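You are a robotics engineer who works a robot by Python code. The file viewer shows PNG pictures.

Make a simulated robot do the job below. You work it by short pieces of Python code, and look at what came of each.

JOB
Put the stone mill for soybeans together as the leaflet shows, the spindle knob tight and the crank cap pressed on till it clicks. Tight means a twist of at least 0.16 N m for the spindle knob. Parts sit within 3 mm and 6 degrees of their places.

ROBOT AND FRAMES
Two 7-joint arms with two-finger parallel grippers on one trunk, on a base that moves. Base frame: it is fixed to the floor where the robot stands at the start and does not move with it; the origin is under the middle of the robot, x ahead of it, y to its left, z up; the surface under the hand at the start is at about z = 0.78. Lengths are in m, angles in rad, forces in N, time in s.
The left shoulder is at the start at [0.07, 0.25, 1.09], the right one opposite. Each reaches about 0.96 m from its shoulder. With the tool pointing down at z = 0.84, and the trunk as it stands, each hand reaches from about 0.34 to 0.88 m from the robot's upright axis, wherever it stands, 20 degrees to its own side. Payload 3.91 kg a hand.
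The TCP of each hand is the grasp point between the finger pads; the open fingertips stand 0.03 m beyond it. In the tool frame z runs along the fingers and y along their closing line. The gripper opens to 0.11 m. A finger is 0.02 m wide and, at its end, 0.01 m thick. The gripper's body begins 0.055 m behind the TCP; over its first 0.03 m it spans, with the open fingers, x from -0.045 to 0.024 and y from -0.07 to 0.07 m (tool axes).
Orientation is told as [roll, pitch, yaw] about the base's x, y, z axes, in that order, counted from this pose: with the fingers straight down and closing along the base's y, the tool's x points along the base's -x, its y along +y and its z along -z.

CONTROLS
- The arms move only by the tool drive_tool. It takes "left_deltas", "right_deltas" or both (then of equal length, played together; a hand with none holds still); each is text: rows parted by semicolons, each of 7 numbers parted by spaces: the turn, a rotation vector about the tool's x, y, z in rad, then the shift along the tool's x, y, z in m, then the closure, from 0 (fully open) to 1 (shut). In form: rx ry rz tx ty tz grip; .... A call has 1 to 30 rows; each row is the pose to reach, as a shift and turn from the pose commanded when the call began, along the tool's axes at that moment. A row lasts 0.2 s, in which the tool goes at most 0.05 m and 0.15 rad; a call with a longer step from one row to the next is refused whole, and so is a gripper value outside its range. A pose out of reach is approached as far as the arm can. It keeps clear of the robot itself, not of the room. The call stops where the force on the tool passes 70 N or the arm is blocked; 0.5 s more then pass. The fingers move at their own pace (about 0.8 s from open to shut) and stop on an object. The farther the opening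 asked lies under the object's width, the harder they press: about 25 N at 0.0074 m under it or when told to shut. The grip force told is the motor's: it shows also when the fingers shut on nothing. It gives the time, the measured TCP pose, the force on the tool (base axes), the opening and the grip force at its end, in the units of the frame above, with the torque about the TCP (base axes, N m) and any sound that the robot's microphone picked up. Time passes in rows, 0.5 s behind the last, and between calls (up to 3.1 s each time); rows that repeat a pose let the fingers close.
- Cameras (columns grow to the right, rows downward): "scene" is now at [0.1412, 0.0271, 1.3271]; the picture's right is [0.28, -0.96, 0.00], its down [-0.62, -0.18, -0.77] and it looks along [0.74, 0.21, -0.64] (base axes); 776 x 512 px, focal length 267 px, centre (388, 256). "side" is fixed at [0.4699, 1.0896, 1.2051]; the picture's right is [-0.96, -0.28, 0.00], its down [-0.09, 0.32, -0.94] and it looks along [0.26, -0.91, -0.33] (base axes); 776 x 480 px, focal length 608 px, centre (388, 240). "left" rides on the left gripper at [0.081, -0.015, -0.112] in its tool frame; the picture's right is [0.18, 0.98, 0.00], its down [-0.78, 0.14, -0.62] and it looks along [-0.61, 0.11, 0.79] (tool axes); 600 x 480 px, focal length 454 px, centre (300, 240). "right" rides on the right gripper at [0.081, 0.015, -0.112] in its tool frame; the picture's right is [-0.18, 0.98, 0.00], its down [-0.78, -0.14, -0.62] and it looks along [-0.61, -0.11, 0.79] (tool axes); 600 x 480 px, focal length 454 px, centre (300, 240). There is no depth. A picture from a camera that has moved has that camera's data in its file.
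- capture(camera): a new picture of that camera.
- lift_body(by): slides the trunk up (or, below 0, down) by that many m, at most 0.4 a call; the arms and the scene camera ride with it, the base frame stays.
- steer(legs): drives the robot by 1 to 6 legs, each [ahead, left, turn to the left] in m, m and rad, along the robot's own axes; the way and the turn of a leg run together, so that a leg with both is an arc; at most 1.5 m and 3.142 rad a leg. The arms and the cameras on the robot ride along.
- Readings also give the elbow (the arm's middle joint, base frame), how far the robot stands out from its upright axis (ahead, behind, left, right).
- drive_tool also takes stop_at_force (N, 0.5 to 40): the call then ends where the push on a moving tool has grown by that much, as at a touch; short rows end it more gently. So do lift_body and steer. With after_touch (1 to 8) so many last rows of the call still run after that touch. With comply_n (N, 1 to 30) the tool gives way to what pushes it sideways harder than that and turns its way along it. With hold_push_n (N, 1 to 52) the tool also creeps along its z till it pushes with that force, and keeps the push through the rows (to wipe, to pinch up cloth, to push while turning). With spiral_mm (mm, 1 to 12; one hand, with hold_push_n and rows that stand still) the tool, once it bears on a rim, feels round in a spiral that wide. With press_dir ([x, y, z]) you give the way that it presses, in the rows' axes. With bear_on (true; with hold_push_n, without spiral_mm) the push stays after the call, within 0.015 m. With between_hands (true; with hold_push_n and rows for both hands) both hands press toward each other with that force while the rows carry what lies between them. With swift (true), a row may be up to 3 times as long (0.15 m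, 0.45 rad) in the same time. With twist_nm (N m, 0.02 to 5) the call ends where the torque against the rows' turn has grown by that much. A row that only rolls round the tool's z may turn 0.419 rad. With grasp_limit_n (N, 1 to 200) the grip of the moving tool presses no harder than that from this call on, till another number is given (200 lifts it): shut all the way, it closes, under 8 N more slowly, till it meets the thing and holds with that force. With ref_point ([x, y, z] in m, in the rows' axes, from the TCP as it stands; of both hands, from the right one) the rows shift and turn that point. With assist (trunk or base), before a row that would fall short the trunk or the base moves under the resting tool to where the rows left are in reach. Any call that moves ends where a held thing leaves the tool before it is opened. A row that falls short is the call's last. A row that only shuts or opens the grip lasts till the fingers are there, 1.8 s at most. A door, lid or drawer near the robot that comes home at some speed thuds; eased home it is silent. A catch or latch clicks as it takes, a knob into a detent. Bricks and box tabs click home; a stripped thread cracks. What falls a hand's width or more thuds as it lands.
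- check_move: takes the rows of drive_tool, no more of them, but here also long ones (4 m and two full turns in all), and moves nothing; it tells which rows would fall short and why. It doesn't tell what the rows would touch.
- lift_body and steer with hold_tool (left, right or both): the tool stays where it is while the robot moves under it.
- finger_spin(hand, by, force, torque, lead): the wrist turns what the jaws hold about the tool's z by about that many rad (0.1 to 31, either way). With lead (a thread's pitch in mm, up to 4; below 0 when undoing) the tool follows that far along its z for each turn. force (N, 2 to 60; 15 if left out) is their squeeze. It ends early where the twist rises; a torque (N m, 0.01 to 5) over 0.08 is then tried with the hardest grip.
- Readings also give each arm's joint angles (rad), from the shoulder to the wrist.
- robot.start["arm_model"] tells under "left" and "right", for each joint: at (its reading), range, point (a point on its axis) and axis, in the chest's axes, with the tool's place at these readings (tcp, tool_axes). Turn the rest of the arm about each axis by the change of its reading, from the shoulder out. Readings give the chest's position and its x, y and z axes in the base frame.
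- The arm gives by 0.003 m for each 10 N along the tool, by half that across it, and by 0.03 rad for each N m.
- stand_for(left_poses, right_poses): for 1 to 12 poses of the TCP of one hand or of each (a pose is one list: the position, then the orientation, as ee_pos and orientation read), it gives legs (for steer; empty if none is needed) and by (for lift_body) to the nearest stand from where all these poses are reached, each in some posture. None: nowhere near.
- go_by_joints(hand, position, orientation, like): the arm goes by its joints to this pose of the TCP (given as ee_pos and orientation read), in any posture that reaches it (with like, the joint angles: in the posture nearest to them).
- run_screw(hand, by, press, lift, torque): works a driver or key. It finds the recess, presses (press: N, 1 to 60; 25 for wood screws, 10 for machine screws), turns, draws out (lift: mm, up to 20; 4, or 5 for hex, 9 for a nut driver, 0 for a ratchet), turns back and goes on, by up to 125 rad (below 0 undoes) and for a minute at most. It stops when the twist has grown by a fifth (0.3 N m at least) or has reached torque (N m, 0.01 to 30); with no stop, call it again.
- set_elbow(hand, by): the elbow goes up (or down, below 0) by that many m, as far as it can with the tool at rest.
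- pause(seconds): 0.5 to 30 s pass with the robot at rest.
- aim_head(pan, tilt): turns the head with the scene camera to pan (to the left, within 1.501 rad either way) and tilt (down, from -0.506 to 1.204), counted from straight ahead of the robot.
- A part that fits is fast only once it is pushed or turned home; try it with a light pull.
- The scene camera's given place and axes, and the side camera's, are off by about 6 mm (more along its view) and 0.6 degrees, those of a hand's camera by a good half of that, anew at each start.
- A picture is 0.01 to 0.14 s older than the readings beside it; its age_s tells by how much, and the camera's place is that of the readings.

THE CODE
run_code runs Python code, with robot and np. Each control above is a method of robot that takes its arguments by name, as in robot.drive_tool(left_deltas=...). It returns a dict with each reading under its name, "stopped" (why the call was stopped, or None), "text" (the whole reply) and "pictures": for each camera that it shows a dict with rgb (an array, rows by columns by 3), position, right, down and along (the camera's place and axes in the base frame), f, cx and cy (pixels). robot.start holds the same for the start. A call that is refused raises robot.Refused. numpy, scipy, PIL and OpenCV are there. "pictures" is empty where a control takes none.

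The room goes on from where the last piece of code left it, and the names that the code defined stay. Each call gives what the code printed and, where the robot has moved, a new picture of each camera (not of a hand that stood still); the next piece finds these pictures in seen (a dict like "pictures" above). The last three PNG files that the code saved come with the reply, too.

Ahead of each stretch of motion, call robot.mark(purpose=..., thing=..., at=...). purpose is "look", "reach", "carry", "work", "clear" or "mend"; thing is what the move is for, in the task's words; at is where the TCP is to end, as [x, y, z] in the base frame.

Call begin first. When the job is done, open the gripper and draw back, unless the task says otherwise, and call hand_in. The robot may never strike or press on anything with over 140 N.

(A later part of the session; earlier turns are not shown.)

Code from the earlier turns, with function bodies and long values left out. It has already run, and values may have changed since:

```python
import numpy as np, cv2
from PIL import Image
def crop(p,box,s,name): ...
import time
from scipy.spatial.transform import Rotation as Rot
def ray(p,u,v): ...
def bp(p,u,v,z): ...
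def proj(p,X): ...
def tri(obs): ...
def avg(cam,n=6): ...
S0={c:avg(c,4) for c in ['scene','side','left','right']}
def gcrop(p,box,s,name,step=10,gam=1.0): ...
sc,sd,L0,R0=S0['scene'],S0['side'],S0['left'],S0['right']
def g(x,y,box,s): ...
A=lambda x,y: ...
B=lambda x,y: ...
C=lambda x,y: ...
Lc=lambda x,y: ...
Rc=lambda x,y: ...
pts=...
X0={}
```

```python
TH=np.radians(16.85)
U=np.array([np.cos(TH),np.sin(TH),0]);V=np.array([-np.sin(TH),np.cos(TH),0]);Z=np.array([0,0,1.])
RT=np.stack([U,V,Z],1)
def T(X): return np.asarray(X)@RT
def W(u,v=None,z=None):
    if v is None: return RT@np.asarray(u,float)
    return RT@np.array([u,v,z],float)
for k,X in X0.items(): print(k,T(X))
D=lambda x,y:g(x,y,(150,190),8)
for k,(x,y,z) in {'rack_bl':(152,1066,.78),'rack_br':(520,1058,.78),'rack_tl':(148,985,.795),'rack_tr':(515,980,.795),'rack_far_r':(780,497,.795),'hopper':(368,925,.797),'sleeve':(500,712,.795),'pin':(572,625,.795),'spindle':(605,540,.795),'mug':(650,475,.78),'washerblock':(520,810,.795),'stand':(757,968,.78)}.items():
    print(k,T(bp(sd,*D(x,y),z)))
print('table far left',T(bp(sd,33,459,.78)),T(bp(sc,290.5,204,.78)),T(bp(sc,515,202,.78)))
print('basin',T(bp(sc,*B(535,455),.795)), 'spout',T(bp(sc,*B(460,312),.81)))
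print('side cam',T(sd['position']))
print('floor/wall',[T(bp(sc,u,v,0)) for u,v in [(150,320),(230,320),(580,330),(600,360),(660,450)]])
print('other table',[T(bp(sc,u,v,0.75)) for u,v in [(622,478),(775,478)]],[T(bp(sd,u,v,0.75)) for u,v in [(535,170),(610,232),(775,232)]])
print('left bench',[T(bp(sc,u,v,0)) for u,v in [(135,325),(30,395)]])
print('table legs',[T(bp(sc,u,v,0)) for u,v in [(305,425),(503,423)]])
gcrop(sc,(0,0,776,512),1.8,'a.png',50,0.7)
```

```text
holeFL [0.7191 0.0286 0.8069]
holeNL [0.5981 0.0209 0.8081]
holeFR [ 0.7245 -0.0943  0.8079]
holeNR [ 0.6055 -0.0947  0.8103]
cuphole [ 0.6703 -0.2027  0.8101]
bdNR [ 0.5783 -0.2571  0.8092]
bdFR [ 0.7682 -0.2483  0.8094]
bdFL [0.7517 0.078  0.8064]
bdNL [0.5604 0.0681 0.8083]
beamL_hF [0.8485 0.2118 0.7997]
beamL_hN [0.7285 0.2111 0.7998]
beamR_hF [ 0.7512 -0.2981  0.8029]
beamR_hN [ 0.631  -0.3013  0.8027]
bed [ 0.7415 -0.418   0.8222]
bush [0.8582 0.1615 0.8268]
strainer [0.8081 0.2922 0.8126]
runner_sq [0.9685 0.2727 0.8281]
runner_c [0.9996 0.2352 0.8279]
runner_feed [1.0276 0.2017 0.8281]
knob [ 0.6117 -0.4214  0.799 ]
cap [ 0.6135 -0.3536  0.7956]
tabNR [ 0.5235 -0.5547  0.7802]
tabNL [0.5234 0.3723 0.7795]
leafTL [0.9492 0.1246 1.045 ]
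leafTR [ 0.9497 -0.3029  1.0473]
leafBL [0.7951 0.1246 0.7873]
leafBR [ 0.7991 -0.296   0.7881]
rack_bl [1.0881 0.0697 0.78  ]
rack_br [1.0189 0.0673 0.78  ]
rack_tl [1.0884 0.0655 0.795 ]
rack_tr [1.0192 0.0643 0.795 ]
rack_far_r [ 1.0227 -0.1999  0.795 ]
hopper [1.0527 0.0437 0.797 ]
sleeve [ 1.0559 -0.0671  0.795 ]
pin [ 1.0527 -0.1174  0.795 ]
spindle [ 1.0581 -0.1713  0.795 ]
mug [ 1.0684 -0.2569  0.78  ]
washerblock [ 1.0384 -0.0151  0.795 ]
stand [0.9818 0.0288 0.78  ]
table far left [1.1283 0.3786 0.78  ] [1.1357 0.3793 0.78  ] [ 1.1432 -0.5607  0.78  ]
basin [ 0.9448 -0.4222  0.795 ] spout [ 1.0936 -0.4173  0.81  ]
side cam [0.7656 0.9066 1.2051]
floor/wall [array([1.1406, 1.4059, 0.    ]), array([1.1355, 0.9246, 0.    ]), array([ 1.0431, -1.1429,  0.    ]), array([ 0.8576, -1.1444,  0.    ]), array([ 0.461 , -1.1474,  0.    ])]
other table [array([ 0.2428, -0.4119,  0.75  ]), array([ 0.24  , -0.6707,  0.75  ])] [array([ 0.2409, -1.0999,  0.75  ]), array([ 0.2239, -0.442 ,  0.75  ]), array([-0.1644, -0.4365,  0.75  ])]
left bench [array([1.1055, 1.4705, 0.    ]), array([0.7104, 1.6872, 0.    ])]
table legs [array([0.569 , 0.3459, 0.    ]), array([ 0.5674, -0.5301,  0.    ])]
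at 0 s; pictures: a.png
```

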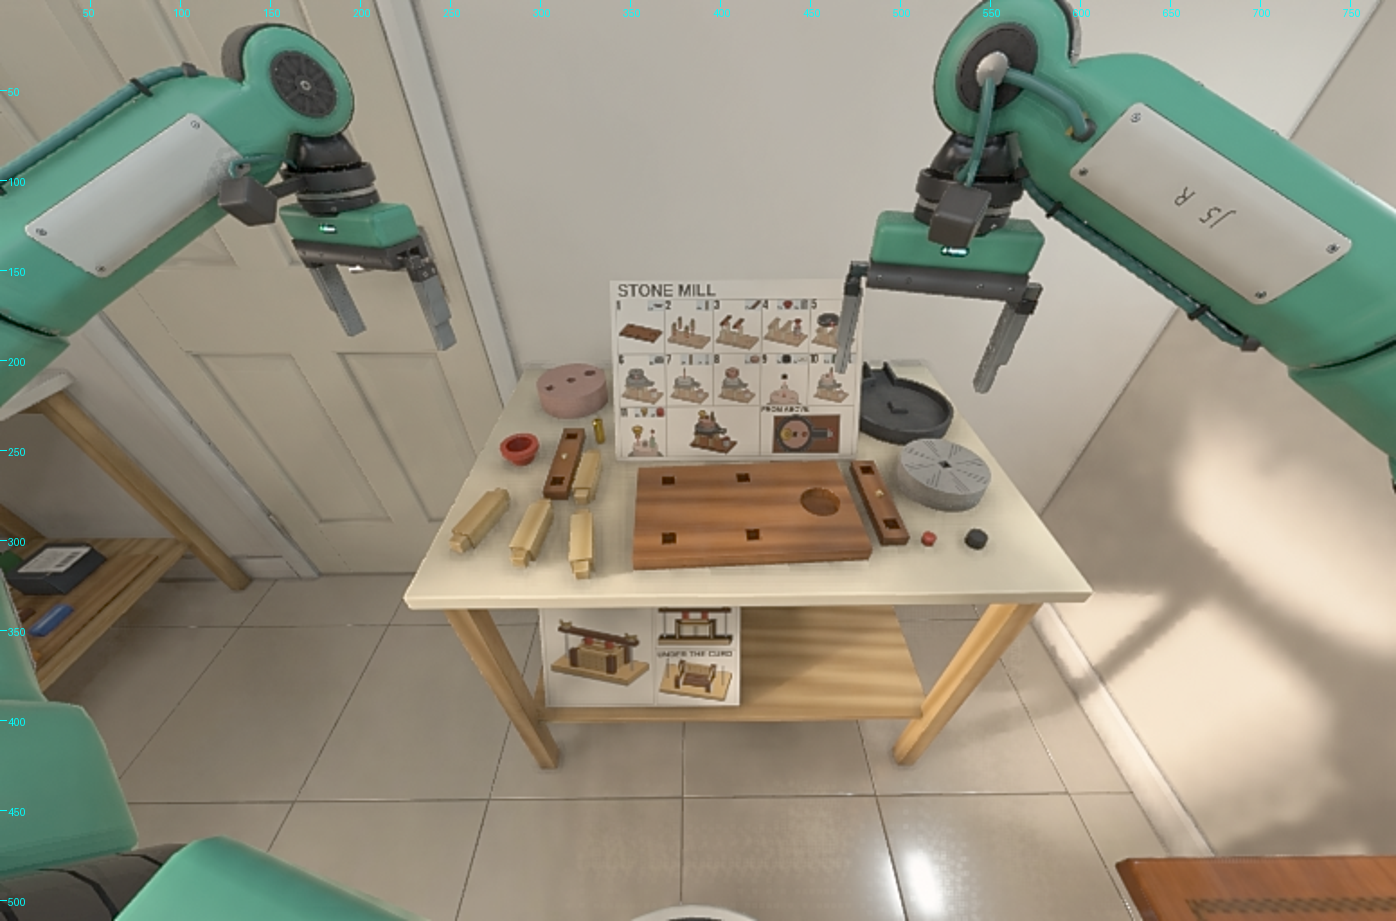

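```python
AM=robot.start['arm_model']
def rotm(a,t):
    a=np.asarray(a,float);a=a/np.linalg.norm(a);K=np.array([[0,-a[2],a[1]],[a[2],0,-a[0]],[-a[1],a[0],0]])
    return np.eye(3)+np.sin(t)*K+(1-np.cos(t))*K@K
R0T=np.diag([-1.,1,-1])
def o2R(o): return Rot.from_euler('xyz',o).as_matrix()@R0T
def R2o(R): return Rot.from_matrix(R@R0T).as_euler('xyz')
def fk(h,q,cp=np.zeros(3),cR=np.eye(3)):
    m=AM[h];R=cR.copy();t=np.array(cp,float);ps=[];ax=[];Rs=[]
    for i in range(7):
        p=R@np.array(m['point'][i])+t;a=R@np.array(m['axis'][i]);a/=np.linalg.norm(a);ps.append(p);ax.append(a)
        Q=rotm(a,q[i]-m['at'][i]);R=Q@R;t=Q@(t-p)+p;Rs.append((R.copy(),t.copy()))
    return R@np.array(m['tcp'])+t,R@np.array(m['tool_axes']).T,np.array(ps),np.array(ax),Rs
st=robot.start
cp=np.array(st['chest position']);cR=np.array(st['chest axes']).T
for h in ['left','right']:
    p,R,ps,ax,_=fk(h,st[h+'_joint angles'],cp,cR);print(p,R2o(R),st[h+'_ee_pos']);print(ps,np.linalg.norm(ps[3]-ps[1]),np.linalg.norm(ps[5]-ps[3]),np.linalg.norm(p-ps[5]))
    print('zero',fk(h,np.zeros(7))[2],fk(h,np.zeros(7))[3])
for z in [0.2,0.25,0.3,0.35,0.4]:
    print(z,T(bp(sc,385,503,z)),[T(bp(sd,u,v,z))[:2] for u,v in [(627,476),(660,449),(715,440),(775,446)]])
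def dia(p,X,px): return px*((X-p['position'])@p['along'])/p['f']
print('bed',dia(sd,X0['bed'],274/4.6),dia(R0,X0['bed'],315/2.8),'runner',dia(sd,X0['runner_c'],346/3), 'strainer',dia(sd,X0['strainer'],256/4.6),'cuphole',dia(R0,X0['cuphole'],163/2.8))
print('hopper',dia(sd,W(1.053,0.044,0.84),316/8),'mug',dia(sd,W(1.068,-.257,0.86),244/8),'sleeve',dia(sd,W(1.055,-.067,0.86),126/8),'pin',dia(sd,W(1.055,-.117,0.86),42/8),'spindle',dia(sd,W(1.055,-.17,0.86),45/8))
def hgt(p,u,v,xy):
    d=ray(p,u,v);o=np.array(p['position']);t=(xy[:2]-o[:2])@d[:2]/(d[:2]@d[:2]);return T(o+t*d)
for k,(x,y,uv) in {'hopper':(345,684,(1.053,0.044)),'sleeve':(470,457,(1.055,-.067)),'pin':(521,303,(1.055,-.117)),'spindle':(580,262,(1.055,-.17)),'mug':(626,193,(1.068,-.257))}.items():
    print(k,hgt(sd,*D(x,y),W(*uv,0)))
gcrop(sd,(430,0,776,180),3.8,'a.png',20,0.7)
gcrop(sc,(450,0,776,260),4,'b.png',20,0.7)
```

```text
[0.5222 0.4843 1.1232] [ 0.0009 -0.0048 -0.0007] [0.5265, 0.4854, 1.121]
[[0.0696 0.1741 1.0897]
 [0.0696 0.2497 1.0897]
 [0.1086 0.3621 1.1053]
 [0.2162 0.6174 1.1507]
 [0.3189 0.5871 1.2049]
 [0.5213 0.4841 1.3132]
 [0.5215 0.4841 1.2582]] 0.40049197643089973 0.37054822087363365 0.19000586920479692
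zero [[ 0.0658  0.1727  0.0009]
 [ 0.0658  0.2483  0.001 ]
 [ 0.0662  0.2485 -0.119 ]
 [ 0.0872  0.2489 -0.3989]
 [ 0.0677  0.2491 -0.5174]
 [ 0.0686  0.2496 -0.769 ]
 [ 0.0688  0.2496 -0.824 ]] [[ 0.     -1.     -0.0015]
 [ 1.     -0.      0.0038]
 [-0.0038 -0.0014  1.    ]
 [ 0.0001 -1.     -0.0015]
 [-0.0038 -0.0015  1.    ]
 [ 0.0003 -1.     -0.0015]
 [-0.0038 -0.0015  1.    ]]
[ 0.5719 -0.0403  1.1317] [-0.0001 -0.0036 -0.0003] [0.5768, -0.0375, 1.1298]
[[ 0.0696 -0.1747  1.0896]
 [ 0.0696 -0.2503  1.0896]
 [ 0.1825 -0.286   1.1086]
 [ 0.4504 -0.3515  1.1611]
 [ 0.5016 -0.2569  1.2143]
 [ 0.5712 -0.0403  1.3217]
 [ 0.5714 -0.0403  1.2667]] 0.40044858498191327 0.37048738286363214 0.19000652709122134
zero [[ 0.0658 -0.1761  0.0003]
 [ 0.0658 -0.2517  0.0002]
 [ 0.0663 -0.2515 -0.1198]
 [ 0.0874 -0.2511 -0.3997]
 [ 0.0678 -0.251  -0.5181]
 [ 0.0688 -0.2506 -0.7697]
 [ 0.069  -0.2505 -0.8247]] [[ 0.     -1.     -0.0015]
 [-1.      0.     -0.0038]
 [ 0.0039  0.0015 -1.    ]
 [-0.     -1.     -0.0015]
 [ 0.0038  0.0015 -1.    ]
 [-0.     -1.     -0.0015]
 [ 0.0038  0.0015 -1.    ]]
0.2 [ 0.2855 -0.0076  0.2   ] [array([ 0.1819, -0.261 ]), array([ 0.0609, -0.3571]), array([-0.0964, -0.3903]), array([-0.2365, -0.3645])]
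0.25 [ 0.2792 -0.008   0.25  ] [array([ 0.2109, -0.2029]), array([ 0.096 , -0.2942]), array([-0.0535, -0.3258]), array([-0.1866, -0.3013])]
0.3 [ 0.2728 -0.0083  0.3   ] [array([ 0.24  , -0.1448]), array([ 0.131 , -0.2314]), array([-0.0106, -0.2612]), array([-0.1368, -0.238 ])]
0.35 [ 0.2665 -0.0086  0.35  ] [array([ 0.269 , -0.0868]), array([ 0.1661, -0.1685]), array([ 0.0323, -0.1967]), array([-0.0869, -0.1748])]
0.4 [ 0.2602 -0.0089  0.4   ] [array([ 0.298 , -0.0287]), array([ 0.2012, -0.1056]), array([ 0.0751, -0.1322]), array([-0.0371, -0.1116])]
bed 0.13494599283541317 0.13700551972484287 runner 0.14329875889172516 strainer 0.06491717999466376 cuphole 0.05937271845324278
hopper 0.06049833043981985 mug 0.06062644613032737 sleeve 0.026665205047657424 pin 0.009295982272949754 spindle 0.01042287610582593
hopper [1.0518 0.0436 0.8476]
sleeve [ 1.0565 -0.0665  0.8538]
pin [ 1.0567 -0.1165  0.8718]
spindle [ 1.0573 -0.1694  0.8645]
mug [ 1.068  -0.257   0.8547]
at 0 s; pictures: a.png, b.png
```

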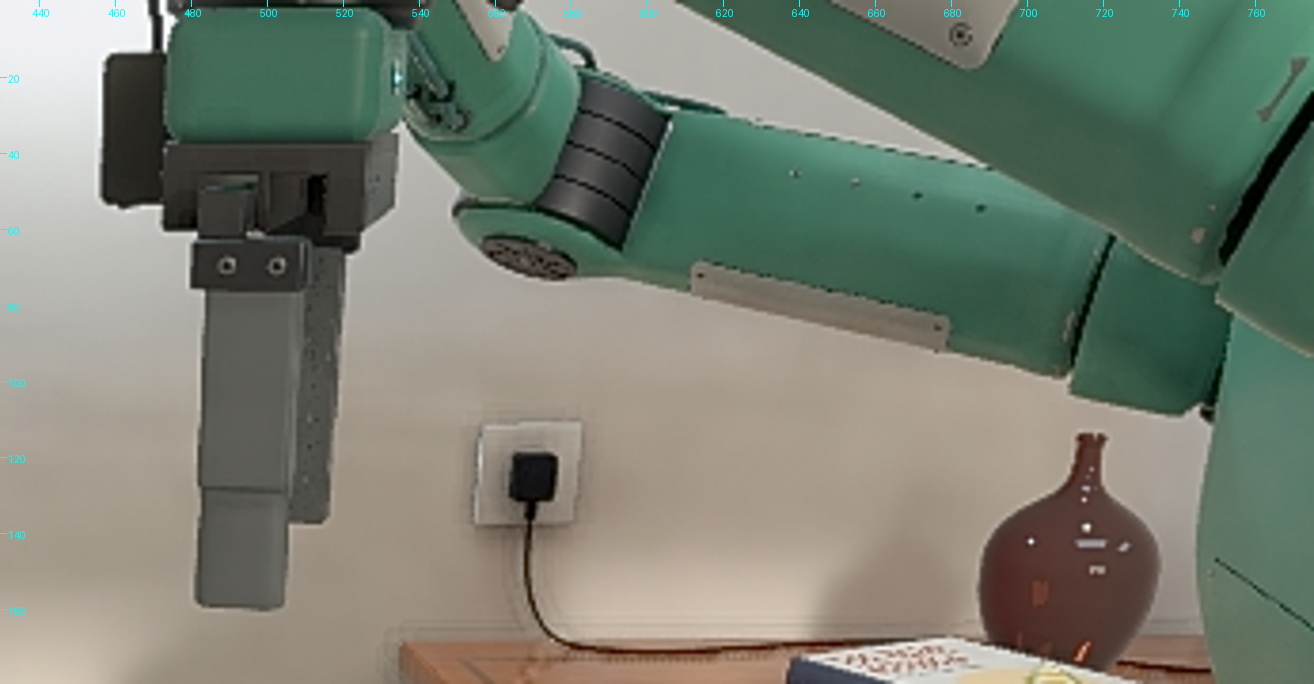

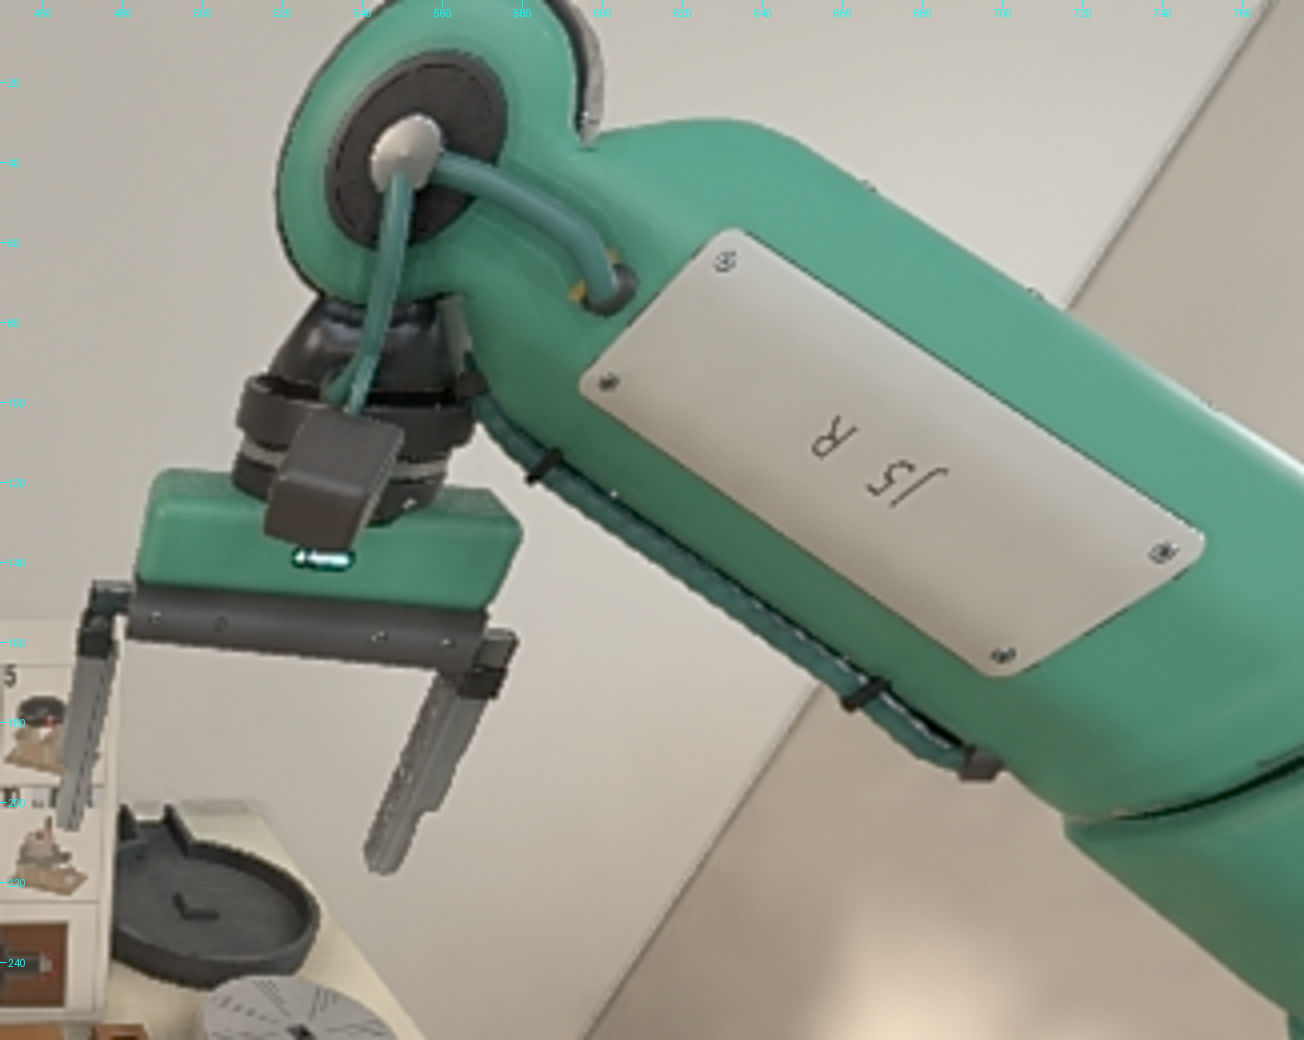

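```python
lib=r'''
import numpy as np
from scipy.spatial.transform import Rotation as Rot, Slerp
from scipy.optimize import least_squares
LIM=np.array(AM['left']['range'])
def unit(a): a=np.asarray(a,float); return a/np.linalg.norm(a)
def Rz(t): return rotm([0,0,1],t)
def frame(z,x):
    z=unit(z);x=np.asarray(x,float);x=unit(x-z*(x@z));return np.stack([x,np.cross(z,x),z],1)
def rv(R): return Rot.from_matrix(R).as_rotvec()
def ik(h,p,R,cp,cR,q0,elbow=None,it=60,we=0.0):
    q=np.clip(np.array(q0,float),LIM[:,0],LIM[:,1])
    for i in range(it):
        pp,RR,ps,ax,_=fk(h,q,cp,cR)
        e=np.r_[p-pp,0.3*rv(R@RR.T)]
        J=np.vstack([np.cross(ax,pp-ps).T,0.3*ax.T])
        if np.linalg.norm(e)<2e-4 and (elbow is None or i>25): break
        free=np.ones(7,bool)
        for _ in range(3):
            Jf=J*free; Ji=Jf.T@np.linalg.inv(Jf@Jf.T+1e-4*np.eye(6)); dq=Ji@e
            if elbow is not None and i<it-10:
                Je=np.cross(ax,ps[3]-ps).T*np.array([1,1,1,0,0,0,0])*free
                N=np.eye(7)-Ji@Jf; dq=dq+N@(Je.T@(elbow-ps[3]))*2.0
            hit=((q+dq<LIM[:,0])&(q<=LIM[:,0]+1e-6))|((q+dq>LIM[:,1])&(q>=LIM[:,1]-1e-6))
            if not hit.any(): break
            free&=~hit
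        m=np.abs(dq).max()
        if m>0.3: dq*=0.3/m
        q=np.clip(q+dq,LIM[:,0],LIM[:,1])
    pp,RR,ps,ax,_=fk(h,q,cp,cR)
    return q,np.linalg.norm(np.r_[p-pp,0.3*rv(R@RR.T)])
def chest(u,v,hd,z):
    # in table frame
    return np.array([u,v,z]),Rz(hd)
def boxpts(lo,hi,n=3):
    g=np.meshgrid(*[np.linspace(a,b,n) for a,b in zip(lo,hi)]);return np.stack([x.ravel() for x in g],1)
def toolpts(h,w=0.11):
    s=-1 if h=='left' else 1
    body=np.vstack([boxpts([-.024,-.058,-.108],[.024,.058,-.058],4),boxpts([-.045,-.035,-.105],[-.024,.035,-.06])])
    cam=boxpts([.066,s*.015-.016,-.135],[.108,s*.015+.016,-.095])
    f=[]
    for k in (-1,1):
        f.append(boxpts([-.011,k*w/2,-.055],[.011,k*(w/2+.015),0]));f.append(boxpts([-.01,k*w/2,0],[.01,k*(w/2+.01),.03]))
    return body,cam,np.vstack(f)
def armspheres(h,q,cp,cR,w=0.11,fingers=False):
    p,R,ps,ax,_=fk(h,q,cp,cR)
    P=[];r=[];n=[]
    for t in np.linspace(0.15,1,8): P.append(ps[1]+(ps[3]-ps[1])*t);r.append(.062);n.append('upper')
    for t in np.linspace(0,0.86,12): P.append(ps[3]+(ps[5]-ps[3])*t);r.append(.056-0.006*t);n.append('fore')
    P.append(ps[5]);r.append(.048);n.append('wrist')
    for t in (.03,.055,.075): P.append(ps[5]+R[:,2]*t);r.append(.036);n.append('neck')
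    b,c,f=toolpts(h,w)
    for nm,X in (('body',b),('cam',c))+((('fing',f),) if fingers else ()):
        for x in X@R.T+p: P.append(x);r.append(0);n.append(nm)
    return np.array(P),np.array(r),n
def sd_box(P,c,hs,R=np.eye(3)):
    d=np.abs((P-np.asarray(c))@R)-np.asarray(hs);return np.linalg.norm(np.maximum(d,0),axis=1)+np.minimum(d.max(1),0)
def sd_cyl(P,c,r,z0,z1):
    d=np.stack([np.hypot(P[:,0]-c[0],P[:,1]-c[1])-r,np.abs(P[:,2]-(z0+z1)/2)-(z1-z0)/2],1);return np.linalg.norm(np.maximum(d,0),axis=1)+np.minimum(d.max(1),0)
def bx(lo,hi): lo=np.array(lo);hi=np.array(hi);return lambda P:sd_box(P,(lo+hi)/2,(hi-lo)/2)
def cy(c,r,z0,z1): return lambda P:sd_cyl(P,c,r,z0,z1)
def clear(h,q,cp,cR,OBS,w=0.11,skip=(),fingers=False):
    P,r,n=armspheres(h,q,cp,cR,w,fingers);best=(9,'','')
    for k,f in OBS.items():
        if k in skip: continue
        d=f(P)-r;i=d.argmin()
        if d[i]<best[0]: best=(round(float(d[i]),4),k,n[i])
    return best
'''
open('lib1.py','w').write(lib);exec(lib)
la=np.arctan2(0.153,0.259)
LR=rotm([0,1,0],la)
OBS={'table':bx([.523,-.555,.755],[1.14,.375,.78]),'wall':bx([1.15,-2,0],[1.3,2,3]),
'leaf':lambda P:sd_box(P,[.874,-.088,.917],[.003,.214,.152],LR),'stand':bx([.9,-.21,.78],[.985,.03,.93]),
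'board':bx([.56,-.257,.78],[.77,.078,.809]),'runner':cy((1.0,.235),.072,.78,.829),'basin':cy((.945,-.422),.1,.78,.815),'bed':cy((.742,-.418),.068,.78,.823),
'hopper':cy((1.053,.044),.03,.78,.848),'sleeve':cy((1.056,-.067),.013,.78,.855),'pin':cy((1.057,-.117),.006,.78,.872),'spindle':cy((1.057,-.17),.006,.78,.866),'mug':cy((1.068,-.257),.031,.78,.856)}
rng=np.random.default_rng(0)
# analytic swivel sampling
def postures(h,p,R,cp,cR,n=36):
    m=AM[h];sh=cR@np.array(m['point'][1])+cp;wr=p-R[:,2]*0.19
    d=np.linalg.norm(wr-sh)
    if d>0.768 or d<0.25: return []
    a,b=0.4005,0.3705;x=(d*d+a*a-b*b)/(2*d);rr=np.sqrt(a*a-x*x);e=(wr-sh)/d
    up=unit(Z-e*e[2]);sdv=np.cross(e,up);out=[]
    Q0=np.zeros(7);p0,Rt0,ps0,ax0,_=fk(h,Q0)
    # elbow angle
    f=lambda t:np.linalg.norm(fk(h,[0,0,0,t,0,0,0])[2][5]-ps0[1])-d
    from scipy.optimize import brentq
    try: q4=brentq(f,0.12,2.513)
    except: return []
    _,Rt4,ps4,ax4,_=fk(h,[0,0,0,q4,0,0,0])
    F0=frame(ps4[5]-ps4[1],ps4[3]-ps4[1])
    sg=1 if h=='left' else -1
    for ph in np.linspace(-np.pi,np.pi,n,endpoint=False):
        el=up*np.cos(ph)+sdv*np.sin(ph)
        Rs=cR.T@frame(e,el)@F0.T
        a1,a2,a3=Rot.from_matrix(Rs).as_euler('YXZ')
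        for (b1,b2,b3) in ((a1,a2,a3),(a1+np.pi,np.pi-a2,a3+np.pi)):
            wrap=lambda t:(t+np.pi)%(2*np.pi)-np.pi
            q=[wrap(-b1),wrap(sg*b2),wrap(sg*b3),q4]
            if any(q[i]<LIM[i,0] or q[i]>LIM[i,1] for i in range(3)): continue
            Rf=Rs@rotm([0,-1,0],q4)
            Rw=Rf.T@cR.T@R@Rt0.T
            c1,c2,c3=Rot.from_matrix(Rw).as_euler('ZYZ')
            for (d1,d2,d3) in ((c1,c2,c3),(c1+np.pi,-c2,c3+np.pi)):
                qq=np.array(q+[wrap(sg*d1),wrap(-d2),wrap(d3)])
                if (qq>=LIM[:,0]).all() and (qq<=LIM[:,1]).all(): out.append((ph,qq))
    return out
for h in ['left','right']:
    p,R,*_=fk(h,st[h+'_joint angles'],cp,cR)
    for ph,q in postures(h,p+[0,0,-.1],R,cp,cR,12): pp,RR,*_=fk(h,q,cp,cR);print(h,round(ph,2),q,np.round(pp-p,3),np.round(rv(RR@R.T),3))
```

```text
left -1.57 [ 2.1643  1.2826 -1.9637  1.7539  1.7598 -1.7134  0.4514] [-0.001  0.002 -0.099] [-0. -0. -0.]
left -1.57 [ 2.1643  1.2826 -1.9637  1.7539 -1.3818  1.7134 -2.6902] [-0.001  0.002 -0.098] [-0. -0. -0.]
left -1.57 [-0.9773  1.859   1.1779  1.7539  1.7598 -1.7134  0.4514] [-0.001  0.002 -0.098] [-0. -0. -0.]
left -1.57 [-0.9773  1.859   1.1779  1.7539 -1.3818  1.7134 -2.6902] [-0.001  0.002 -0.098] [-0. -0. -0.]
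left -1.05 [-0.3708  2.1621  0.2647  1.7539  2.0903 -1.3247  0.3079] [-0.002  0.002 -0.097] [-0. -0. -0.]
left -1.05 [-0.3708  2.1621  0.2647  1.7539 -1.0512  1.3247 -2.8337] [-0.001  0.001 -0.097] [-0. -0. -0.]
left -0.52 [-0.3304  2.5478 -0.1197  1.7539  2.5334 -1.0173  0.0049] [-0.002  0.001 -0.097] [-0. -0. -0.]
left 0.52 [ 2.4811 -0.0997  2.3703  1.7539 -2.5342 -1.0184 -0.9657] [-0.001 -0.001 -0.096] [-0. -0. -0.]
left 0.52 [ 2.4811 -0.0997  2.3703  1.7539  0.6074  1.0184  2.1759] [-0.001 -0.001 -0.096] [-0. -0. -0.]
left 1.05 [ 2.1531 -0.3166  1.9463  1.7539 -2.0919 -1.3265 -1.2677] [-0.    -0.002 -0.097] [-0. -0. -0.]
left 1.05 [ 2.1531 -0.3166  1.9463  1.7539  1.0497  1.3265  1.8739] [-0.    -0.002 -0.097] [-0. -0. -0.]
left 1.57 [ 1.7458 -0.3677  1.4526  1.7539 -1.7617 -1.7154 -1.4106] [ 0.    -0.002 -0.097] [-0. -0. -0.]
left 1.57 [ 1.7458 -0.3677  1.4526  1.7539  1.3799  1.7154  1.731 ] [ 0.    -0.002 -0.097] [-0. -0. -0.]
right 0.52 [ 2.4429  0.1108 -2.4301  1.6223  2.5576 -1.0786 -0.8362] [-0.001 -0.001 -0.096] [-0.006  0.     1.672]
right 0.52 [ 2.4429  0.1108 -2.4301  1.6223 -0.584   1.0786  2.3054] [-0.001 -0.001 -0.096] [-0.006  0.     1.672]
right 1.05 [ 2.1434  0.3299 -1.9859  1.6223  2.1067 -1.3633 -1.1214] [-0.    -0.002 -0.096] [-0.008  0.     2.243]
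right 1.05 [ 2.1434  0.3299 -1.9859  1.6223 -1.0349  1.3633  2.0202] [-0.    -0.002 -0.096] [-0.008  0.     2.243]
right 1.57 [ 1.7585  0.3884 -1.4713  1.6223  1.7517 -1.7293 -1.257 ] [ 0.    -0.002 -0.097] [-0.009  0.     2.514]
right 1.57 [ 1.7585  0.3884 -1.4713  1.6223 -1.3899  1.7293  1.8846] [ 0.    -0.002 -0.097] [-0.009  0.     2.514]
at 0 s; pictures: none, as the robot has not moved
```

```python
from scipy.optimize import brentq
_c={}
for h in ['left','right']:
    p0,Rt0,ps0,ax0,_=fk(h,np.zeros(7));ts=np.linspace(0.12,2.513,200)
    ds=np.array([np.linalg.norm(fk(h,[0,0,0,t,0,0,0])[2][5]-ps0[1]) for t in ts]);_c[h]=(Rt0,ts,ds)
wrap=lambda t:(t+np.pi)%(2*np.pi)-np.pi
def postures(h,p,R,cp,cR,n=36,mg=0.03):
    m=AM[h];sh=cR@np.array(m['point'][1])+cp;wr=p-R[:,2]*0.19
    d=np.linalg.norm(wr-sh);Rt0,ts,ds=_c[h]
    if d>0.765 or d<ds[-1]: return []
    e=(wr-sh)/d;up=unit(Z-e*e[2]);sdv=np.cross(e,up);out=[]
    q4=np.interp(-d,-ds,ts)
    _,Rt4,ps4,ax4,_=fk(h,[0,0,0,q4,0,0,0])
    F0=frame(ps4[5]-ps4[1],ps4[3]-ps4[1]);sg=1 if h=='left' else -1;R4=rotm([0,-1,0],q4)
    for ph in np.linspace(-np.pi,np.pi,n,endpoint=False):
        el=up*np.cos(ph)+sdv*np.sin(ph)
        Rs=cR.T@frame(e,el)@F0.T
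        a2=np.arcsin(np.clip(-Rs[1,2],-1,1));a1=np.arctan2(Rs[0,2],Rs[2,2]);a3=np.arctan2(Rs[1,0],Rs[1,1])
        for (b1,b2,b3) in ((a1,a2,a3),(a1+np.pi,np.pi-a2,a3+np.pi)):
            q=[wrap(-b1),wrap(sg*b2),wrap(sg*b3),q4]
            if any(q[i]<LIM[i,0]+mg or q[i]>LIM[i,1]-mg for i in range(3)): continue
            Rw=(Rs@R4).T@cR.T@R@Rt0.T
            c2=np.arccos(np.clip(Rw[2,2],-1,1));c1=np.arctan2(Rw[1,2],Rw[0,2]);c3=np.arctan2(Rw[2,1],-Rw[2,0])
            for (d1,d2,d3) in ((c1,c2,c3),(c1+np.pi,-c2,c3+np.pi)):
                qq=np.array(q+[wrap(sg*d1),wrap(-d2),wrap(sg*d3)])
                if (qq[4:]>=LIM[4:,0]+mg).all() and (qq[4:]<=LIM[4:,1]-mg).all(): out.append((ph,qq))
    return out
for h in ['left','right']:
    p,R,*_=fk(h,st[h+'_joint angles'],cp,cR)
    for ph,q in postures(h,p+[0,0,-.1],R,cp,cR,12)[:3]: pp,RR,*_=fk(h,q,cp,cR);print(h,round(ph,2),q,np.round(pp-p,3),np.round(rv(RR@R.T),3))
def tdir(tilt,az): # fingers tilted from straight down toward azimuth az (deg, 0=+u, 90=+v)
    t,a=np.radians([tilt,az]);return np.array([np.sin(t)*np.cos(a),np.sin(t)*np.sin(a),-np.cos(t)])
def tR(tilt,az,camup=True):
    z=tdir(tilt,az);x=tdir(tilt+90,az);return frame(z,x if camup else -x)
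def best(h,p,R,ch,w,skip=(),n=24):
    b=None
    for ph,q in postures(h,p,R,*ch,n=n):
        c=clear(h,q,*ch,OBS,w,skip)
        if b is None or c[0]>b[0][0]: b=(c,round(ph,2),q)
    return b
t0=time.time()
tg={'mug':(1.068,-.257,.845),'spindle':(1.057,-.17,.86),'pin':(1.057,-.117,.865),'sleeve':(1.056,-.067,.85),'washer':(1.05,-.015,.83),'hopper':(1.053,.044,.85)}
for (bu,bv,hd) in [(0.25,0.0,0),(0.25,-0.05,30),(0.25,-0.1,45)]:
  for cz in [1.15,1.3,1.4]:
    ch=chest(bu,bv,np.radians(hd),cz);s=[]
    for k,p in tg.items():
        bb=None
        for tilt,az,cu in [(0,90,True),(0,-90,True),(10,0,True)]:
            b=best('right',np.array(p),tR(tilt,az,cu),ch,0.07 if k in('mug','hopper') else 0.04,skip=(k,))
            if b and (bb is None or b[0][0]>bb[0][0]): bb=b+((tilt,az),)
        s.append((k,bb and (bb[0],bb[1],bb[3])))
    print(bu,bv,hd,cz,s)
print(time.time()-t0)
```

```text
left -1.57 [ 2.1643  1.2826 -1.9637  1.7539  1.7598 -1.7134  0.4514] [-0.001  0.002 -0.099] [-0. -0. -0.]
left -1.57 [ 2.1643  1.2826 -1.9637  1.7539 -1.3818  1.7134 -2.6902] [-0.001  0.002 -0.098] [-0. -0. -0.]
left -1.57 [-0.9773  1.859   1.1779  1.7539  1.7598 -1.7134  0.4514] [-0.001  0.002 -0.098] [-0. -0. -0.]
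right 0.52 [ 2.4429  0.1108 -2.4301  1.6223  2.5576 -1.0785  0.8361] [-0.001 -0.001 -0.096] [ 0. -0.  0.]
right 0.52 [ 2.4429  0.1108 -2.4301  1.6223 -0.584   1.0785 -2.3054] [-0.001 -0.001 -0.096] [ 0. -0.  0.]
right 1.05 [ 2.1434  0.3299 -1.9859  1.6223  2.1067 -1.3633  1.1214] [-0.    -0.002 -0.096] [ 0. -0. -0.]
0.25 0.0 0 1.15 [('mug', ((-0.0273, 'leaf', 'fore'), np.float64(0.79), (0, 90))), ('spindle', ((-0.0137, 'leaf', 'fore'), np.float64(0.79), (0, 90))), ('pin', ((-0.0129, 'leaf', 'fore'), np.float64(0.79), (0, 90))), ('sleeve', ((-0.0285, 'leaf', 'fore'), np.float64(0.79), (10, 0))), ('washer', ((-0.0438, 'leaf', 'fore'), np.float64(2.62), (10, 0))), ('hopper', None)]
0.25 0.0 0 1.3 [('mug', None), ('spindle', ((-0.0105, 'leaf', 'fore'), np.float64(0.79), (10, 0))), ('pin', ((-0.0085, 'leaf', 'fore'), np.float64(0.79), (10, 0))), ('sleeve', None), ('washer', None), ('hopper', None)]
0.25 0.0 0 1.4 [('mug', None), ('spindle', None), ('pin', None), ('sleeve', None), ('washer', None), ('hopper', None)]
0.25 -0.05 30 1.15 [('mug', ((0.0228, 'leaf', 'fore'), np.float64(0.26), (0, 90))), ('spindle', ((0.0152, 'stand', 'body'), np.float64(0.52), (0, -90))), ('pin', ((0.0143, 'leaf', 'fore'), np.float64(-0.79), (0, -90))), ('sleeve', ((0.0125, 'leaf', 'fore'), np.float64(0.79), (0, 90))), ('washer', ((-0.0046, 'leaf', 'fore'), np.float64(0.79), (0, 90))), ('hopper', ((0.0073, 'leaf', 'fore'), np.float64(0.79), (0, 90)))]
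0.25 -0.05 30 1.3 [('mug', ((0.0224, 'leaf', 'fore'), np.float64(-0.79), (0, 90))), ('spindle', ((0.0162, 'stand', 'body'), np.float64(0.79), (0, -90))), ('pin', ((0.0163, 'stand', 'body'), np.float64(0.79), (0, -90))), ('sleeve', ((0.0154, 'stand', 'body'), np.float64(0.79), (0, -90))), ('washer', ((0.0042, 'leaf', 'fore'), np.float64(0.79), (0, 90))), ('hopper', ((0.0126, 'stand', 'body'), np.float64(0.79), (0, -90)))]
0.25 -0.05 30 1.4 [('mug', ((0.0222, 'wall', 'body'), np.float64(-0.79), (0, 90))), ('spindle', ((0.0169, 'stand', 'body'), np.float64(0.79), (0, -90))), ('pin', ((0.0169, 'stand', 'body'), np.float64(0.79), (0, -90))), ('sleeve', ((0.0161, 'stand', 'body'), np.float64(0.79), (0, -90))), ('washer', ((-0.0016, 'leaf', 'fore'), np.float64(0.79), (0, 90))), ('hopper', ((-0.0036, 'leaf', 'fore'), np.float64(0.79), (10, 0)))]
0.25 -0.1 45 1.15 [('mug', ((0.0234, 'wall', 'body'), np.float64(-0.52), (0, 90))), ('spindle', ((0.0151, 'stand', 'body'), np.float64(0.79), (0, -90))), ('pin', ((0.0152, 'stand', 'body'), np.float64(0.79), (0, -90))), ('sleeve', ((0.0143, 'stand', 'body'), np.float64(0.79), (0, -90))), ('washer', ((0.0082, 'stand', 'body'), np.float64(0.52), (0, -90))), ('hopper', ((0.0111, 'leaf', 'fore'), np.float64(1.05), (0, 90)))]
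0.25 -0.1 45 1.3 [('mug', ((0.0229, 'wall', 'body'), np.float64(-0.79), (0, 90))), ('spindle', ((0.0158, 'stand', 'body'), np.float64(1.05), (0, -90))), ('pin', ((0.016, 'stand', 'body'), np.float64(0.79), (0, -90))), ('sleeve', ((0.0151, 'stand', 'body'), np.float64(0.79), (0, -90))), ('washer', ((0.0092, 'stand', 'body'), np.float64(0.79), (0, -90))), ('hopper', ((0.0124, 'stand', 'body'), np.float64(1.05), (0, -90)))]
0.25 -0.1 45 1.4 [('mug', ((0.023, 'wall', 'body'), np.float64(-1.05), (0, 90))), ('spindle', ((0.0164, 'stand', 'body'), np.float64(0.79), (0, -90))), ('pin', ((0.0165, 'stand', 'body'), np.float64(0.79), (0, -90))), ('sleeve', ((0.0156, 'stand', 'body'), np.float64(0.79), (0, -90))), ('washer', ((0.0097, 'stand', 'body'), np.float64(0.79), (0, -90))), ('hopper', ((0.0129, 'stand', 'body'), np.float64(1.05), (0, -90)))]
16.34308886528015
at 0 s; pictures: none, as the robot has not moved
```

```python
lib2=r'''
LAST={'r':robot.start}
def upd(r):
    if 'left_ee_pos' in r: LAST['r']=r
    return r
def pose(h,r=None):
    r=r or LAST['r'];return T(np.array(r[h+'_ee_pos'])),RT.T@o2R(r[h+'_orientation'])
def chnow(r=None):
    r=r or LAST['r'];return T(np.array(r['chest position'])),RT.T@np.array(r['chest axes']).T
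def qnow(h): return np.array(LAST['r'][h+'_joint angles'])
def basenow():
    x,y,hd=LAST['r']['robot x, y, heading'];p=T([x,y,0]);return p[0],p[1],hd-TH
GR={'left':0.0,'right':0.0}
CMD={}
def gw(w): return float(np.clip(1-w/0.11,0,1))
def show(r,hs=('left','right')):
    print('t',r.get('time'),'stopped:',r.get('stopped'))
    for h in hs:
        p,R=pose(h,r);print(' ',h,'p',p,'z',R[:,2].round(3),'x',R[:,0].round(3),'F',T(np.array(r[h+'_force'])).round(1),'Tq',T(np.array(r[h+'_torque'])).round(2),'w',r[h+'_grip_width'],'ff',r[h+'_finger_force'],'q',np.array(r[h+'_joint angles']).round(2))
    known=('time','left_','right_','trunk travel','robot x','stands out','chest','head pan')
    for l in r['text'].split('\n'):
        if not l.startswith(known) and l.strip(): print('  |',l)
def path(p0,R0,g0,wps,vmax=0.045,wmax=0.135,ease=True,n=None,blend=0.03):
    """wps: list of (p,R,grip). smooth rows through rounded corners"""
    Ps=[np.array(p0,float)];Rs=[R0];Gs=[g0]
    for w in wps:
        Ps.append(Ps[-1] if w[0] is None else np.array(w[0],float));Rs.append(Rs[-1] if len(w)<2 or w[1] is None else w[1]);Gs.append(Gs[-1] if len(w)<3 or w[2] is None else w[2])
    L=[max(np.linalg.norm(Ps[i+1]-Ps[i])/vmax,np.linalg.norm(rv(Rs[i].T@Rs[i+1]))/wmax,1e-3) for i in range(len(wps))]
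    S=np.r_[0,np.cumsum(L)];sl=Slerp(S,Rot.from_matrix(Rs));Ps=np.array(Ps)
    def at(s):
        s=np.clip(s,0,S[-1]);return np.array([np.interp(s,S,Ps[:,k]) for k in range(3)]),sl(s)
    def sm(s):
        hw=min(blend/vmax,s,S[-1]-s)
        if hw<1e-6: p,R=at(s);return p,R.as_matrix()
        a=[at(s+t) for t in np.linspace(-hw,hw,7)]
        return np.mean([x[0] for x in a],0),Rot.concatenate([x[1] for x in a]).mean().as_matrix()
    tot=S[-1]
    N=n or int(np.ceil(tot))+(2 if ease and tot>1 else (1 if ease and tot>0.35 else 0))
    w=np.ones(N)
    if ease and N>=4: w[0]=w[-1]=0.33;w[1]=w[-2]=0.7
    elif ease and N==3: w[0]=w[-1]=0.6
    ss=np.cumsum(w)/w.sum()*tot
    return [sm(s)+(float(np.interp(s,S,Gs)),) for s in ss]
def rows(p0,R0,seq):
    return '; '.join(' '.join('%.5f'%x for x in np.r_[rv(R0.T@R),R0.T@(p-p0),np.clip(g,0,1)]) for p,R,g in seq)
def cur(h): return CMD[h] if h in CMD else pose(h)
def plan(h,wps,**k):
    p,R=cur(h);return path(p,R,GR[h],wps,**k)
def run(left=None,right=None,quiet=False,**kw):
    seqs={h:list(s) for h,s in (('left',left),('right',right)) if s is not None}
    N=max(len(s) for s in seqs.values())
    for s in seqs.values(): s+= [s[-1]]*(N-len(s))
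    i=0
    while i<N:
        m=N-i if N-i<=30 else int(np.ceil((N-i)/np.ceil((N-i)/30)))
        a={h+'_deltas':rows(*cur(h),s[i:i+m]) for h,s in seqs.items()}
        r=upd(robot.drive_tool(**a,**kw))
        for h,s in seqs.items():
            GR[h]=s[i+m-1][2];CMD[h]=s[i+m-1][:2]
            pm,Rm=pose(h)
            if r['stopped'] or any(k in kw for k in('hold_push_n','comply_n')) or np.linalg.norm(pm-CMD[h][0])>0.012: CMD.pop(h)
        i+=m
        if r['stopped']: break
    if not quiet: show(r,tuple(seqs))
    return r
def chk(h,seq):
    seq=seq if len(seq)<=30 else [seq[int(i)] for i in np.linspace(0,len(seq)-1,30)]
    r=robot.check_move(**{h+'_deltas':rows(*cur(h),seq)});print('check',h,':',r['text']);return r
def mark(purpose,thing,p): robot.mark(purpose=purpose,thing=thing,at=[round(float(x),4) for x in W(p)])
def sim(h,seq,skip=(),q=None,ch=None,verbose=False,fingers=False):
    q=qnow(h) if q is None else q;ch=ch or chnow();worst=(9,);emax=0
    for i,(p,R,g) in enumerate(seq):
        q,e=ik(h,p,R,*ch,q);c=clear(h,q,*ch,OBS,0.11*(1-g),skip,fingers);emax=max(emax,e)
        if verbose: print(i,p,q.round(2),round(e,4),c)
        if c[0]<worst[0]: worst=c+(i,)
    print('sim',h,'rows',len(seq),'worst',worst,'ikerr %.4f'%emax,'q',q.round(2));return q
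def tcam(p):
    q=dict(p)
    for k in('position','right','down','along'): q[k]=T(np.array(p[k]))
    return q
def camof(h,p,R):
    c=CAM0[h];return dict(position=p+R@c[0],right=R@c[1][:,0],down=R@c[1][:,1],along=R@c[1][:,2],f=453.7,cx=300.,cy=240.)
CAM0={}
for h in('left','right'):
    p,R=pose(h,robot.start);c=tcam(robot.start['pictures'][h]);CAM0[h]=(R.T@(c['position']-p),R.T@np.stack([c['right'],c['down'],c['along']],1))
def goto_base(u,v,hd,**kw):
    u0,v0,h0=basenow();d=Rz(-h0)@np.array([u-u0,v-v0,0]);t=np.radians(hd)-h0
    if abs(t)>1e-4:
        A=np.array([[np.sin(t),-(1-np.cos(t))],[1-np.cos(t),np.sin(t)]])/t;a=np.linalg.solve(A,d[:2])
    else: a=d[:2]
    r=upd(robot.steer(legs=[[float(a[0]),float(a[1]),float(t)]],**kw));CMD.clear();print('base',np.round(basenow(),4));return r
'''
open('lib2.py','w').write(lib2);exec(lib2)
print(CAM0)
mask={}
m=np.zeros((480,600),np.uint8)
for poly in [[(0,330),(75,248),(95,235),(120,195),(143,188),(162,227),(120,345),(0,360)],[(462,135),(490,131),(520,170),(548,172),(600,235),(600,290),(520,297),(461,187)],[(0,355),(600,288),(600,480),(0,480)]]:
    cv2.fillPoly(m,[np.array(poly)],1)
mask['right']=m;mask['left']=m[:,::-1]
def vis(h,c,X):
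    uv=proj(c,X);ok=(uv[:,0]>3)&(uv[:,0]<596)&(uv[:,1]>3)&(uv[:,1]<476)
    u=np.clip(uv[:,0],0,599).astype(int);v=np.clip(uv[:,1],0,479).astype(int);return ok&(mask[h][v,u]==0),uv
BL=np.array([.797,.1246,.787]);eu=np.array([.153,0,.259]);ev=np.array([0,-.425,0])
G=np.array([BL+eu*a+ev*b for a in np.linspace(.32,.88,8) for b in np.linspace(.15,.96,16)]+[BL+eu*a+ev*b for a in np.linspace(.05,.28,3) for b in np.linspace(.04,.2,3)])
res=[]
for i in range(6000):
    p=np.array([rng.uniform(.55,.85),rng.uniform(-.3,.05),rng.uniform(1.0,1.22)]);o=[rng.uniform(-.25,.25),rng.uniform(-1.2,-.3),rng.uniform(-.35,.35)]
    c=camof('right',p,o2R(o));ok,uv=vis('right',c,G)
    a=proj(c,G+eu*.003)-uv;b=proj(c,G+ev*.00212)-uv;r_=np.sqrt(np.abs(a[:,0]*b[:,1]-a[:,1]*b[:,0]))/.9
    res.append((ok.mean()**3*np.mean(np.minimum(r_,1.3)),ok.mean(),r_.mean(),p,np.round(o,2)))
res.sort(key=lambda x:-x[0])
for x in res[:8]: print(x)
```

```text
{'left': (array([ 0.0809, -0.0147, -0.1103]), array([[ 0.1765, -0.7754, -0.6063],
       [ 0.9843,  0.1394,  0.1083],
       [ 0.0006, -0.6159,  0.7879]])), 'right': (array([ 0.082 ,  0.0135, -0.1127]), array([[-0.1768, -0.7754, -0.6062],
       [ 0.9843, -0.1392, -0.1089],
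       [ 0.0001, -0.6159,  0.7878]]))}
(np.float64(0.9914192758859991), np.float64(0.9343065693430657), np.float64(1.215641919074049), array([ 0.6992, -0.0271,  1.0898]), array([-0.15, -0.44,  0.24]))
(np.float64(0.9547188843906428), np.float64(0.9124087591240876), np.float64(1.2671115266274504), array([ 0.7193, -0.0838,  1.0891]), array([-0.01, -0.35,  0.24]))
(np.float64(0.9392511045571127), np.float64(0.948905109489051), np.float64(1.0992927380319735), array([ 0.6622, -0.0152,  1.1461]), array([-0.15, -0.51,  0.29]))
(np.float64(0.9313998769501945), np.float64(0.9416058394160584), np.float64(1.118196590455355), array([ 0.7023, -0.1699,  1.1358]), array([ 0.09, -0.45,  0.34]))
(np.float64(0.9304663218984555), np.float64(0.927007299270073), np.float64(1.1689535844952068), array([ 0.6504, -0.0613,  1.029 ]), array([-0.22, -0.62,  0.34]))
(np.float64(0.9250995601798992), np.float64(0.9343065693430657), np.float64(1.1390833814065429), array([ 0.682 , -0.1632,  1.1016]), array([ 0.05, -0.53,  0.35]))
(np.float64(0.9076326414855915), np.float64(0.9124087591240876), np.float64(1.1949280847779329), array([ 0.6967, -0.0843,  1.0935]), array([-0.05, -0.34,  0.28]))
(np.float64(0.8673437592883283), np.float64(0.8905109489051095), np.float64(1.3256468612323884), array([ 0.7529, -0.1478,  1.0954]), array([ 0.15, -0.39,  0.34]))
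at 0 s; pictures: none, as the robot has not moved
```

```python
tsc,tsd,tL0,tR0=[tcam(x) for x in (sc,sd,L0,R0)]
legs={}
for k,(a,b) in {1:((203,683),(256,700)),2:((412,738),(472,745)),3:((626,786),(706,782)),4:((640,526),(698,526))}.items():
    print(k,'near shoulder',bp(tsc,*A(*a),.808),bp(tsc,*A(*b),.808))
for k,(a,b,c,d) in {1:((760,869),(1093,917),(1088,977),(737,935)),2:((810,718),(1114,728),(1120,788),(808,774)),3:((840,613),(1105,591),(1138,628),(867,657)),4:((384,630),(662,626),(667,674),(380,677))}.items():
    Q=np.array([bp(tsd,*C(*x),.806) for x in (a,b,c,d)]);ax_=(Q[0]+Q[3]-Q[1]-Q[2])/2
    legs[k]=(Q.mean(0),np.degrees(np.arctan2(ax_[1],ax_[0])));print(k,Q.mean(0),np.linalg.norm(ax_),legs[k][1],np.linalg.norm(Q[0]-Q[3]))
for k,(a,b) in {1:((890,208),(992,227)),2:((603,162),(708,162)),3:((355,123),(462,90)),4:((535,566),(620,556)),41:((455,314),(553,308))}.items():
    p1,p2=bp(tL0,*Lc(*a),.808),bp(tL0,*Lc(*b),.808);print(k,(p1+p2)/2,np.linalg.norm(p1-p2))
holes={'FR':(.7245,-.0943),'NR':(.6035,-.097),'FL':(.719,.027),'NL':(.598,.021)}
def rng_(h,p,R,ch):
    ps=postures(h,np.array(p),R,*ch,n=36);s=[(round(np.degrees(ph)),q) for ph,q in ps if (q[5]<0 if h=='left' else q[5]>0) and q[0]>0]
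    return [(a,q.round(1).tolist()) for a,q in s[::max(1,len(s)//2)]]
for cz in [1.09,1.25]:
  ch=chest(.12,0,0,cz);print('chest',cz)
  for k in (3,1): print(' pick',k,rng_('left',[*legs[k][0][:2],.813],tR(20,legs[k][1],False),ch))
  for k in ('FR','NL'):
    for az in(-90,0): print(' place',k,az,rng_('left',[*holes[k],.865],tR(70,az+3,True),ch))
```

```text
1 near shoulder [0.6105 0.3342 0.808 ] [0.6013 0.31   0.808 ]
2 near shoulder [0.5814 0.243  0.808 ] [0.5777 0.219  0.808 ]
3 near shoulder [0.5573 0.1561 0.808 ] [0.5589 0.1264 0.808 ]
4 near shoulder [0.7   0.178 0.808] [0.6997 0.1526 0.808 ]
1 [0.651  0.2981 0.806 ] 0.08605994350197406 -14.427231408387971 0.031571396137940515
2 [0.6249 0.2123 0.806 ] 0.08611027879864092 -5.248437787878776 0.031717037653883055
3 [0.6034 0.1335 0.806 ] 0.08725133426441775 10.406128043818962 0.029263438736180786
4 [0.7475 0.1507 0.806 ] 0.08545051226153644 0.6948527435680697 0.03002508394120444
1 [0.6916 0.3    0.808 ] 0.029523136485267103
2 [0.6674 0.2227 0.808 ] 0.0292881853476488
3 [0.6455 0.1592 0.808 ] 0.03229160592163451
4 [0.7885 0.166  0.808 ] 0.029143674662838945
41 [0.7036 0.1677 0.808 ] 0.029503714470582126
chest 1.09
 pick 3 [(-120, [0.8, 0.6, -1.1, 2.2, 0.7, -1.9, 1.4]), (-80, [1.6, 0.7, -1.9, 2.2, 1.0, -1.4, 1.8]), (-40, [2.1, 0.3, -2.5, 2.2, 1.2, -0.8, 2.1])]
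 pick 1 [(-150, [0.3, 0.5, -0.1, 2.1, 0.6, -1.9, 0.2]), (-100, [0.9, 1.1, -1.1, 2.1, 1.1, -1.3, 0.7])]
 place FR -90 [(-180, [0.5, -0.2, -0.3, 1.6, 1.1, -1.5, 2.2]), (-110, [1.1, 0.4, -1.3, 1.6, 2.0, -0.6, 2.2])]
 place FR 0 [(-180, [0.3, -0.3, -0.7, 1.7, -0.8, -1.2, -2.4]), (-100, [1.2, 0.1, -1.7, 1.7, 0.0, -1.7, -1.5])]
 place NL -90 [(-180, [0.2, -0.0, -0.1, 2.0, 1.2, -1.7, 2.3]), (-100, [1.0, 0.8, -1.4, 2.0, 2.0, -0.5, 2.3])]
 place NL 0 [(-180, [0.0, -0.0, -0.8, 2.2, -0.8, -1.3, -2.5]), (-100, [1.2, 0.3, -1.8, 2.2, -0.1, -2.0, -1.4])]
chest 1.25
 pick 3 [(-180, [0.0, -0.0, -0.3, 2.0, -0.2, -1.7, 0.5]), (-110, [0.8, 0.6, -1.4, 2.0, 0.5, -1.5, 1.5])]
 pick 1 [(-180, [0.1, 0.0, 0.2, 1.9, 0.1, -1.7, -0.4]), (-100, [0.6, 1.0, -1.1, 1.9, 0.8, -1.1, 0.6]), (170, [0.1, -0.1, 0.3, 1.9, 0.0, -1.7, -0.5])]
 place FR -90 [(-180, [0.4, -0.1, -0.3, 1.3, 1.2, -1.3, 1.8]), (-110, [0.9, 0.3, -1.4, 1.3, 2.2, -0.6, 1.7])]
 place FR 0 [(-180, [0.2, -0.2, -0.8, 1.5, -1.0, -1.0, -2.1]), (-110, [0.9, 0.1, -1.7, 1.5, -0.3, -1.5, -1.4]), (170, [0.1, -0.3, -0.6, 1.5, -1.1, -0.9, -2.2])]
 place NL -90 [(-180, [0.1, -0.0, -0.1, 1.8, 1.2, -1.5, 1.9]), (-110, [0.6, 0.7, -1.2, 1.8, 2.0, -0.5, 1.8]), (170, [0.0, -0.1, -0.0, 1.8, 1.1, -1.6, 1.8])]
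 place NL 0 [(-170, [0.0, 0.2, -0.9, 2.0, -0.9, -1.2, -2.0]), (-110, [0.9, 0.4, -1.8, 2.0, -0.4, -1.7, -1.4])]
at 0 s; pictures: none, as the robot has not moved
```

```python
mark('reach','stone mill parts on the table',[0.647,0.485,1.12])
r=goto_base(0.12,0.0,0);show(r)
S1={c:avg(c,3) for c in ['scene','side','left','right']}
pl=np.array([.70,-.06,1.09]);Rl=o2R([-.08,-.42,.24])
s=plan('right',[(pl,Rl,0)]);sim('right',s)
mark('look','leaflet',pl)
r=run(right=s)
S2=avg('right',6)
im=Image.fromarray(S2['rgb'][::-1,::-1]).crop((0,130,600,480)).resize((1560,910),Image.LANCZOS);im.save('a.png')
```

```text
base [ 0.1217 -0.0002 -0.0071]
t 1.9 stopped: None
  left p [0.6488 0.4814 1.1207] z [-0.003 -0.002 -1.   ] x [-1.     0.007  0.003] F [ 0.4 -0.2 -0.9] Tq [-0.02 -0.02  0.  ] w 0.1101 ff 0.0 q [ 1.95  1.21 -1.47  1.64  1.75 -2.01  0.47]
  right p [ 0.6952 -0.0412  1.1299] z [-0.001  0.    -1.   ] x [-1.     0.004  0.001] F [ 0.5 -0.   0. ] Tq [0.01 0.01 0.01] w 0.1102 ff 0.1 q [ 1.74  0.3  -1.18  1.5  -1.43  2.01 -1.88]
sim right rows 6 worst (0.2515, 'leaf', 'body', 0) ikerr 0.0002 q [ 1.69  0.44 -1.26  1.83 -1.79  1.79 -2.05]
t 4.0 stopped: None
  right p [ 0.6995 -0.0631  1.0901] z [ 0.414  0.015 -0.91 ] x [-0.887 -0.215 -0.408] F [ 1.  -0.4  0.5] Tq [-0.02 -0.02  0.  ] w 0.1102 ff 0.0 q [ 1.84  0.48 -1.42  1.84 -1.69  1.66 -2.02]
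  | right joints allow a turn about the tool's z of: [5.061, -0.873]
at 4 s; pictures: scene, right, left, side, a.png
```

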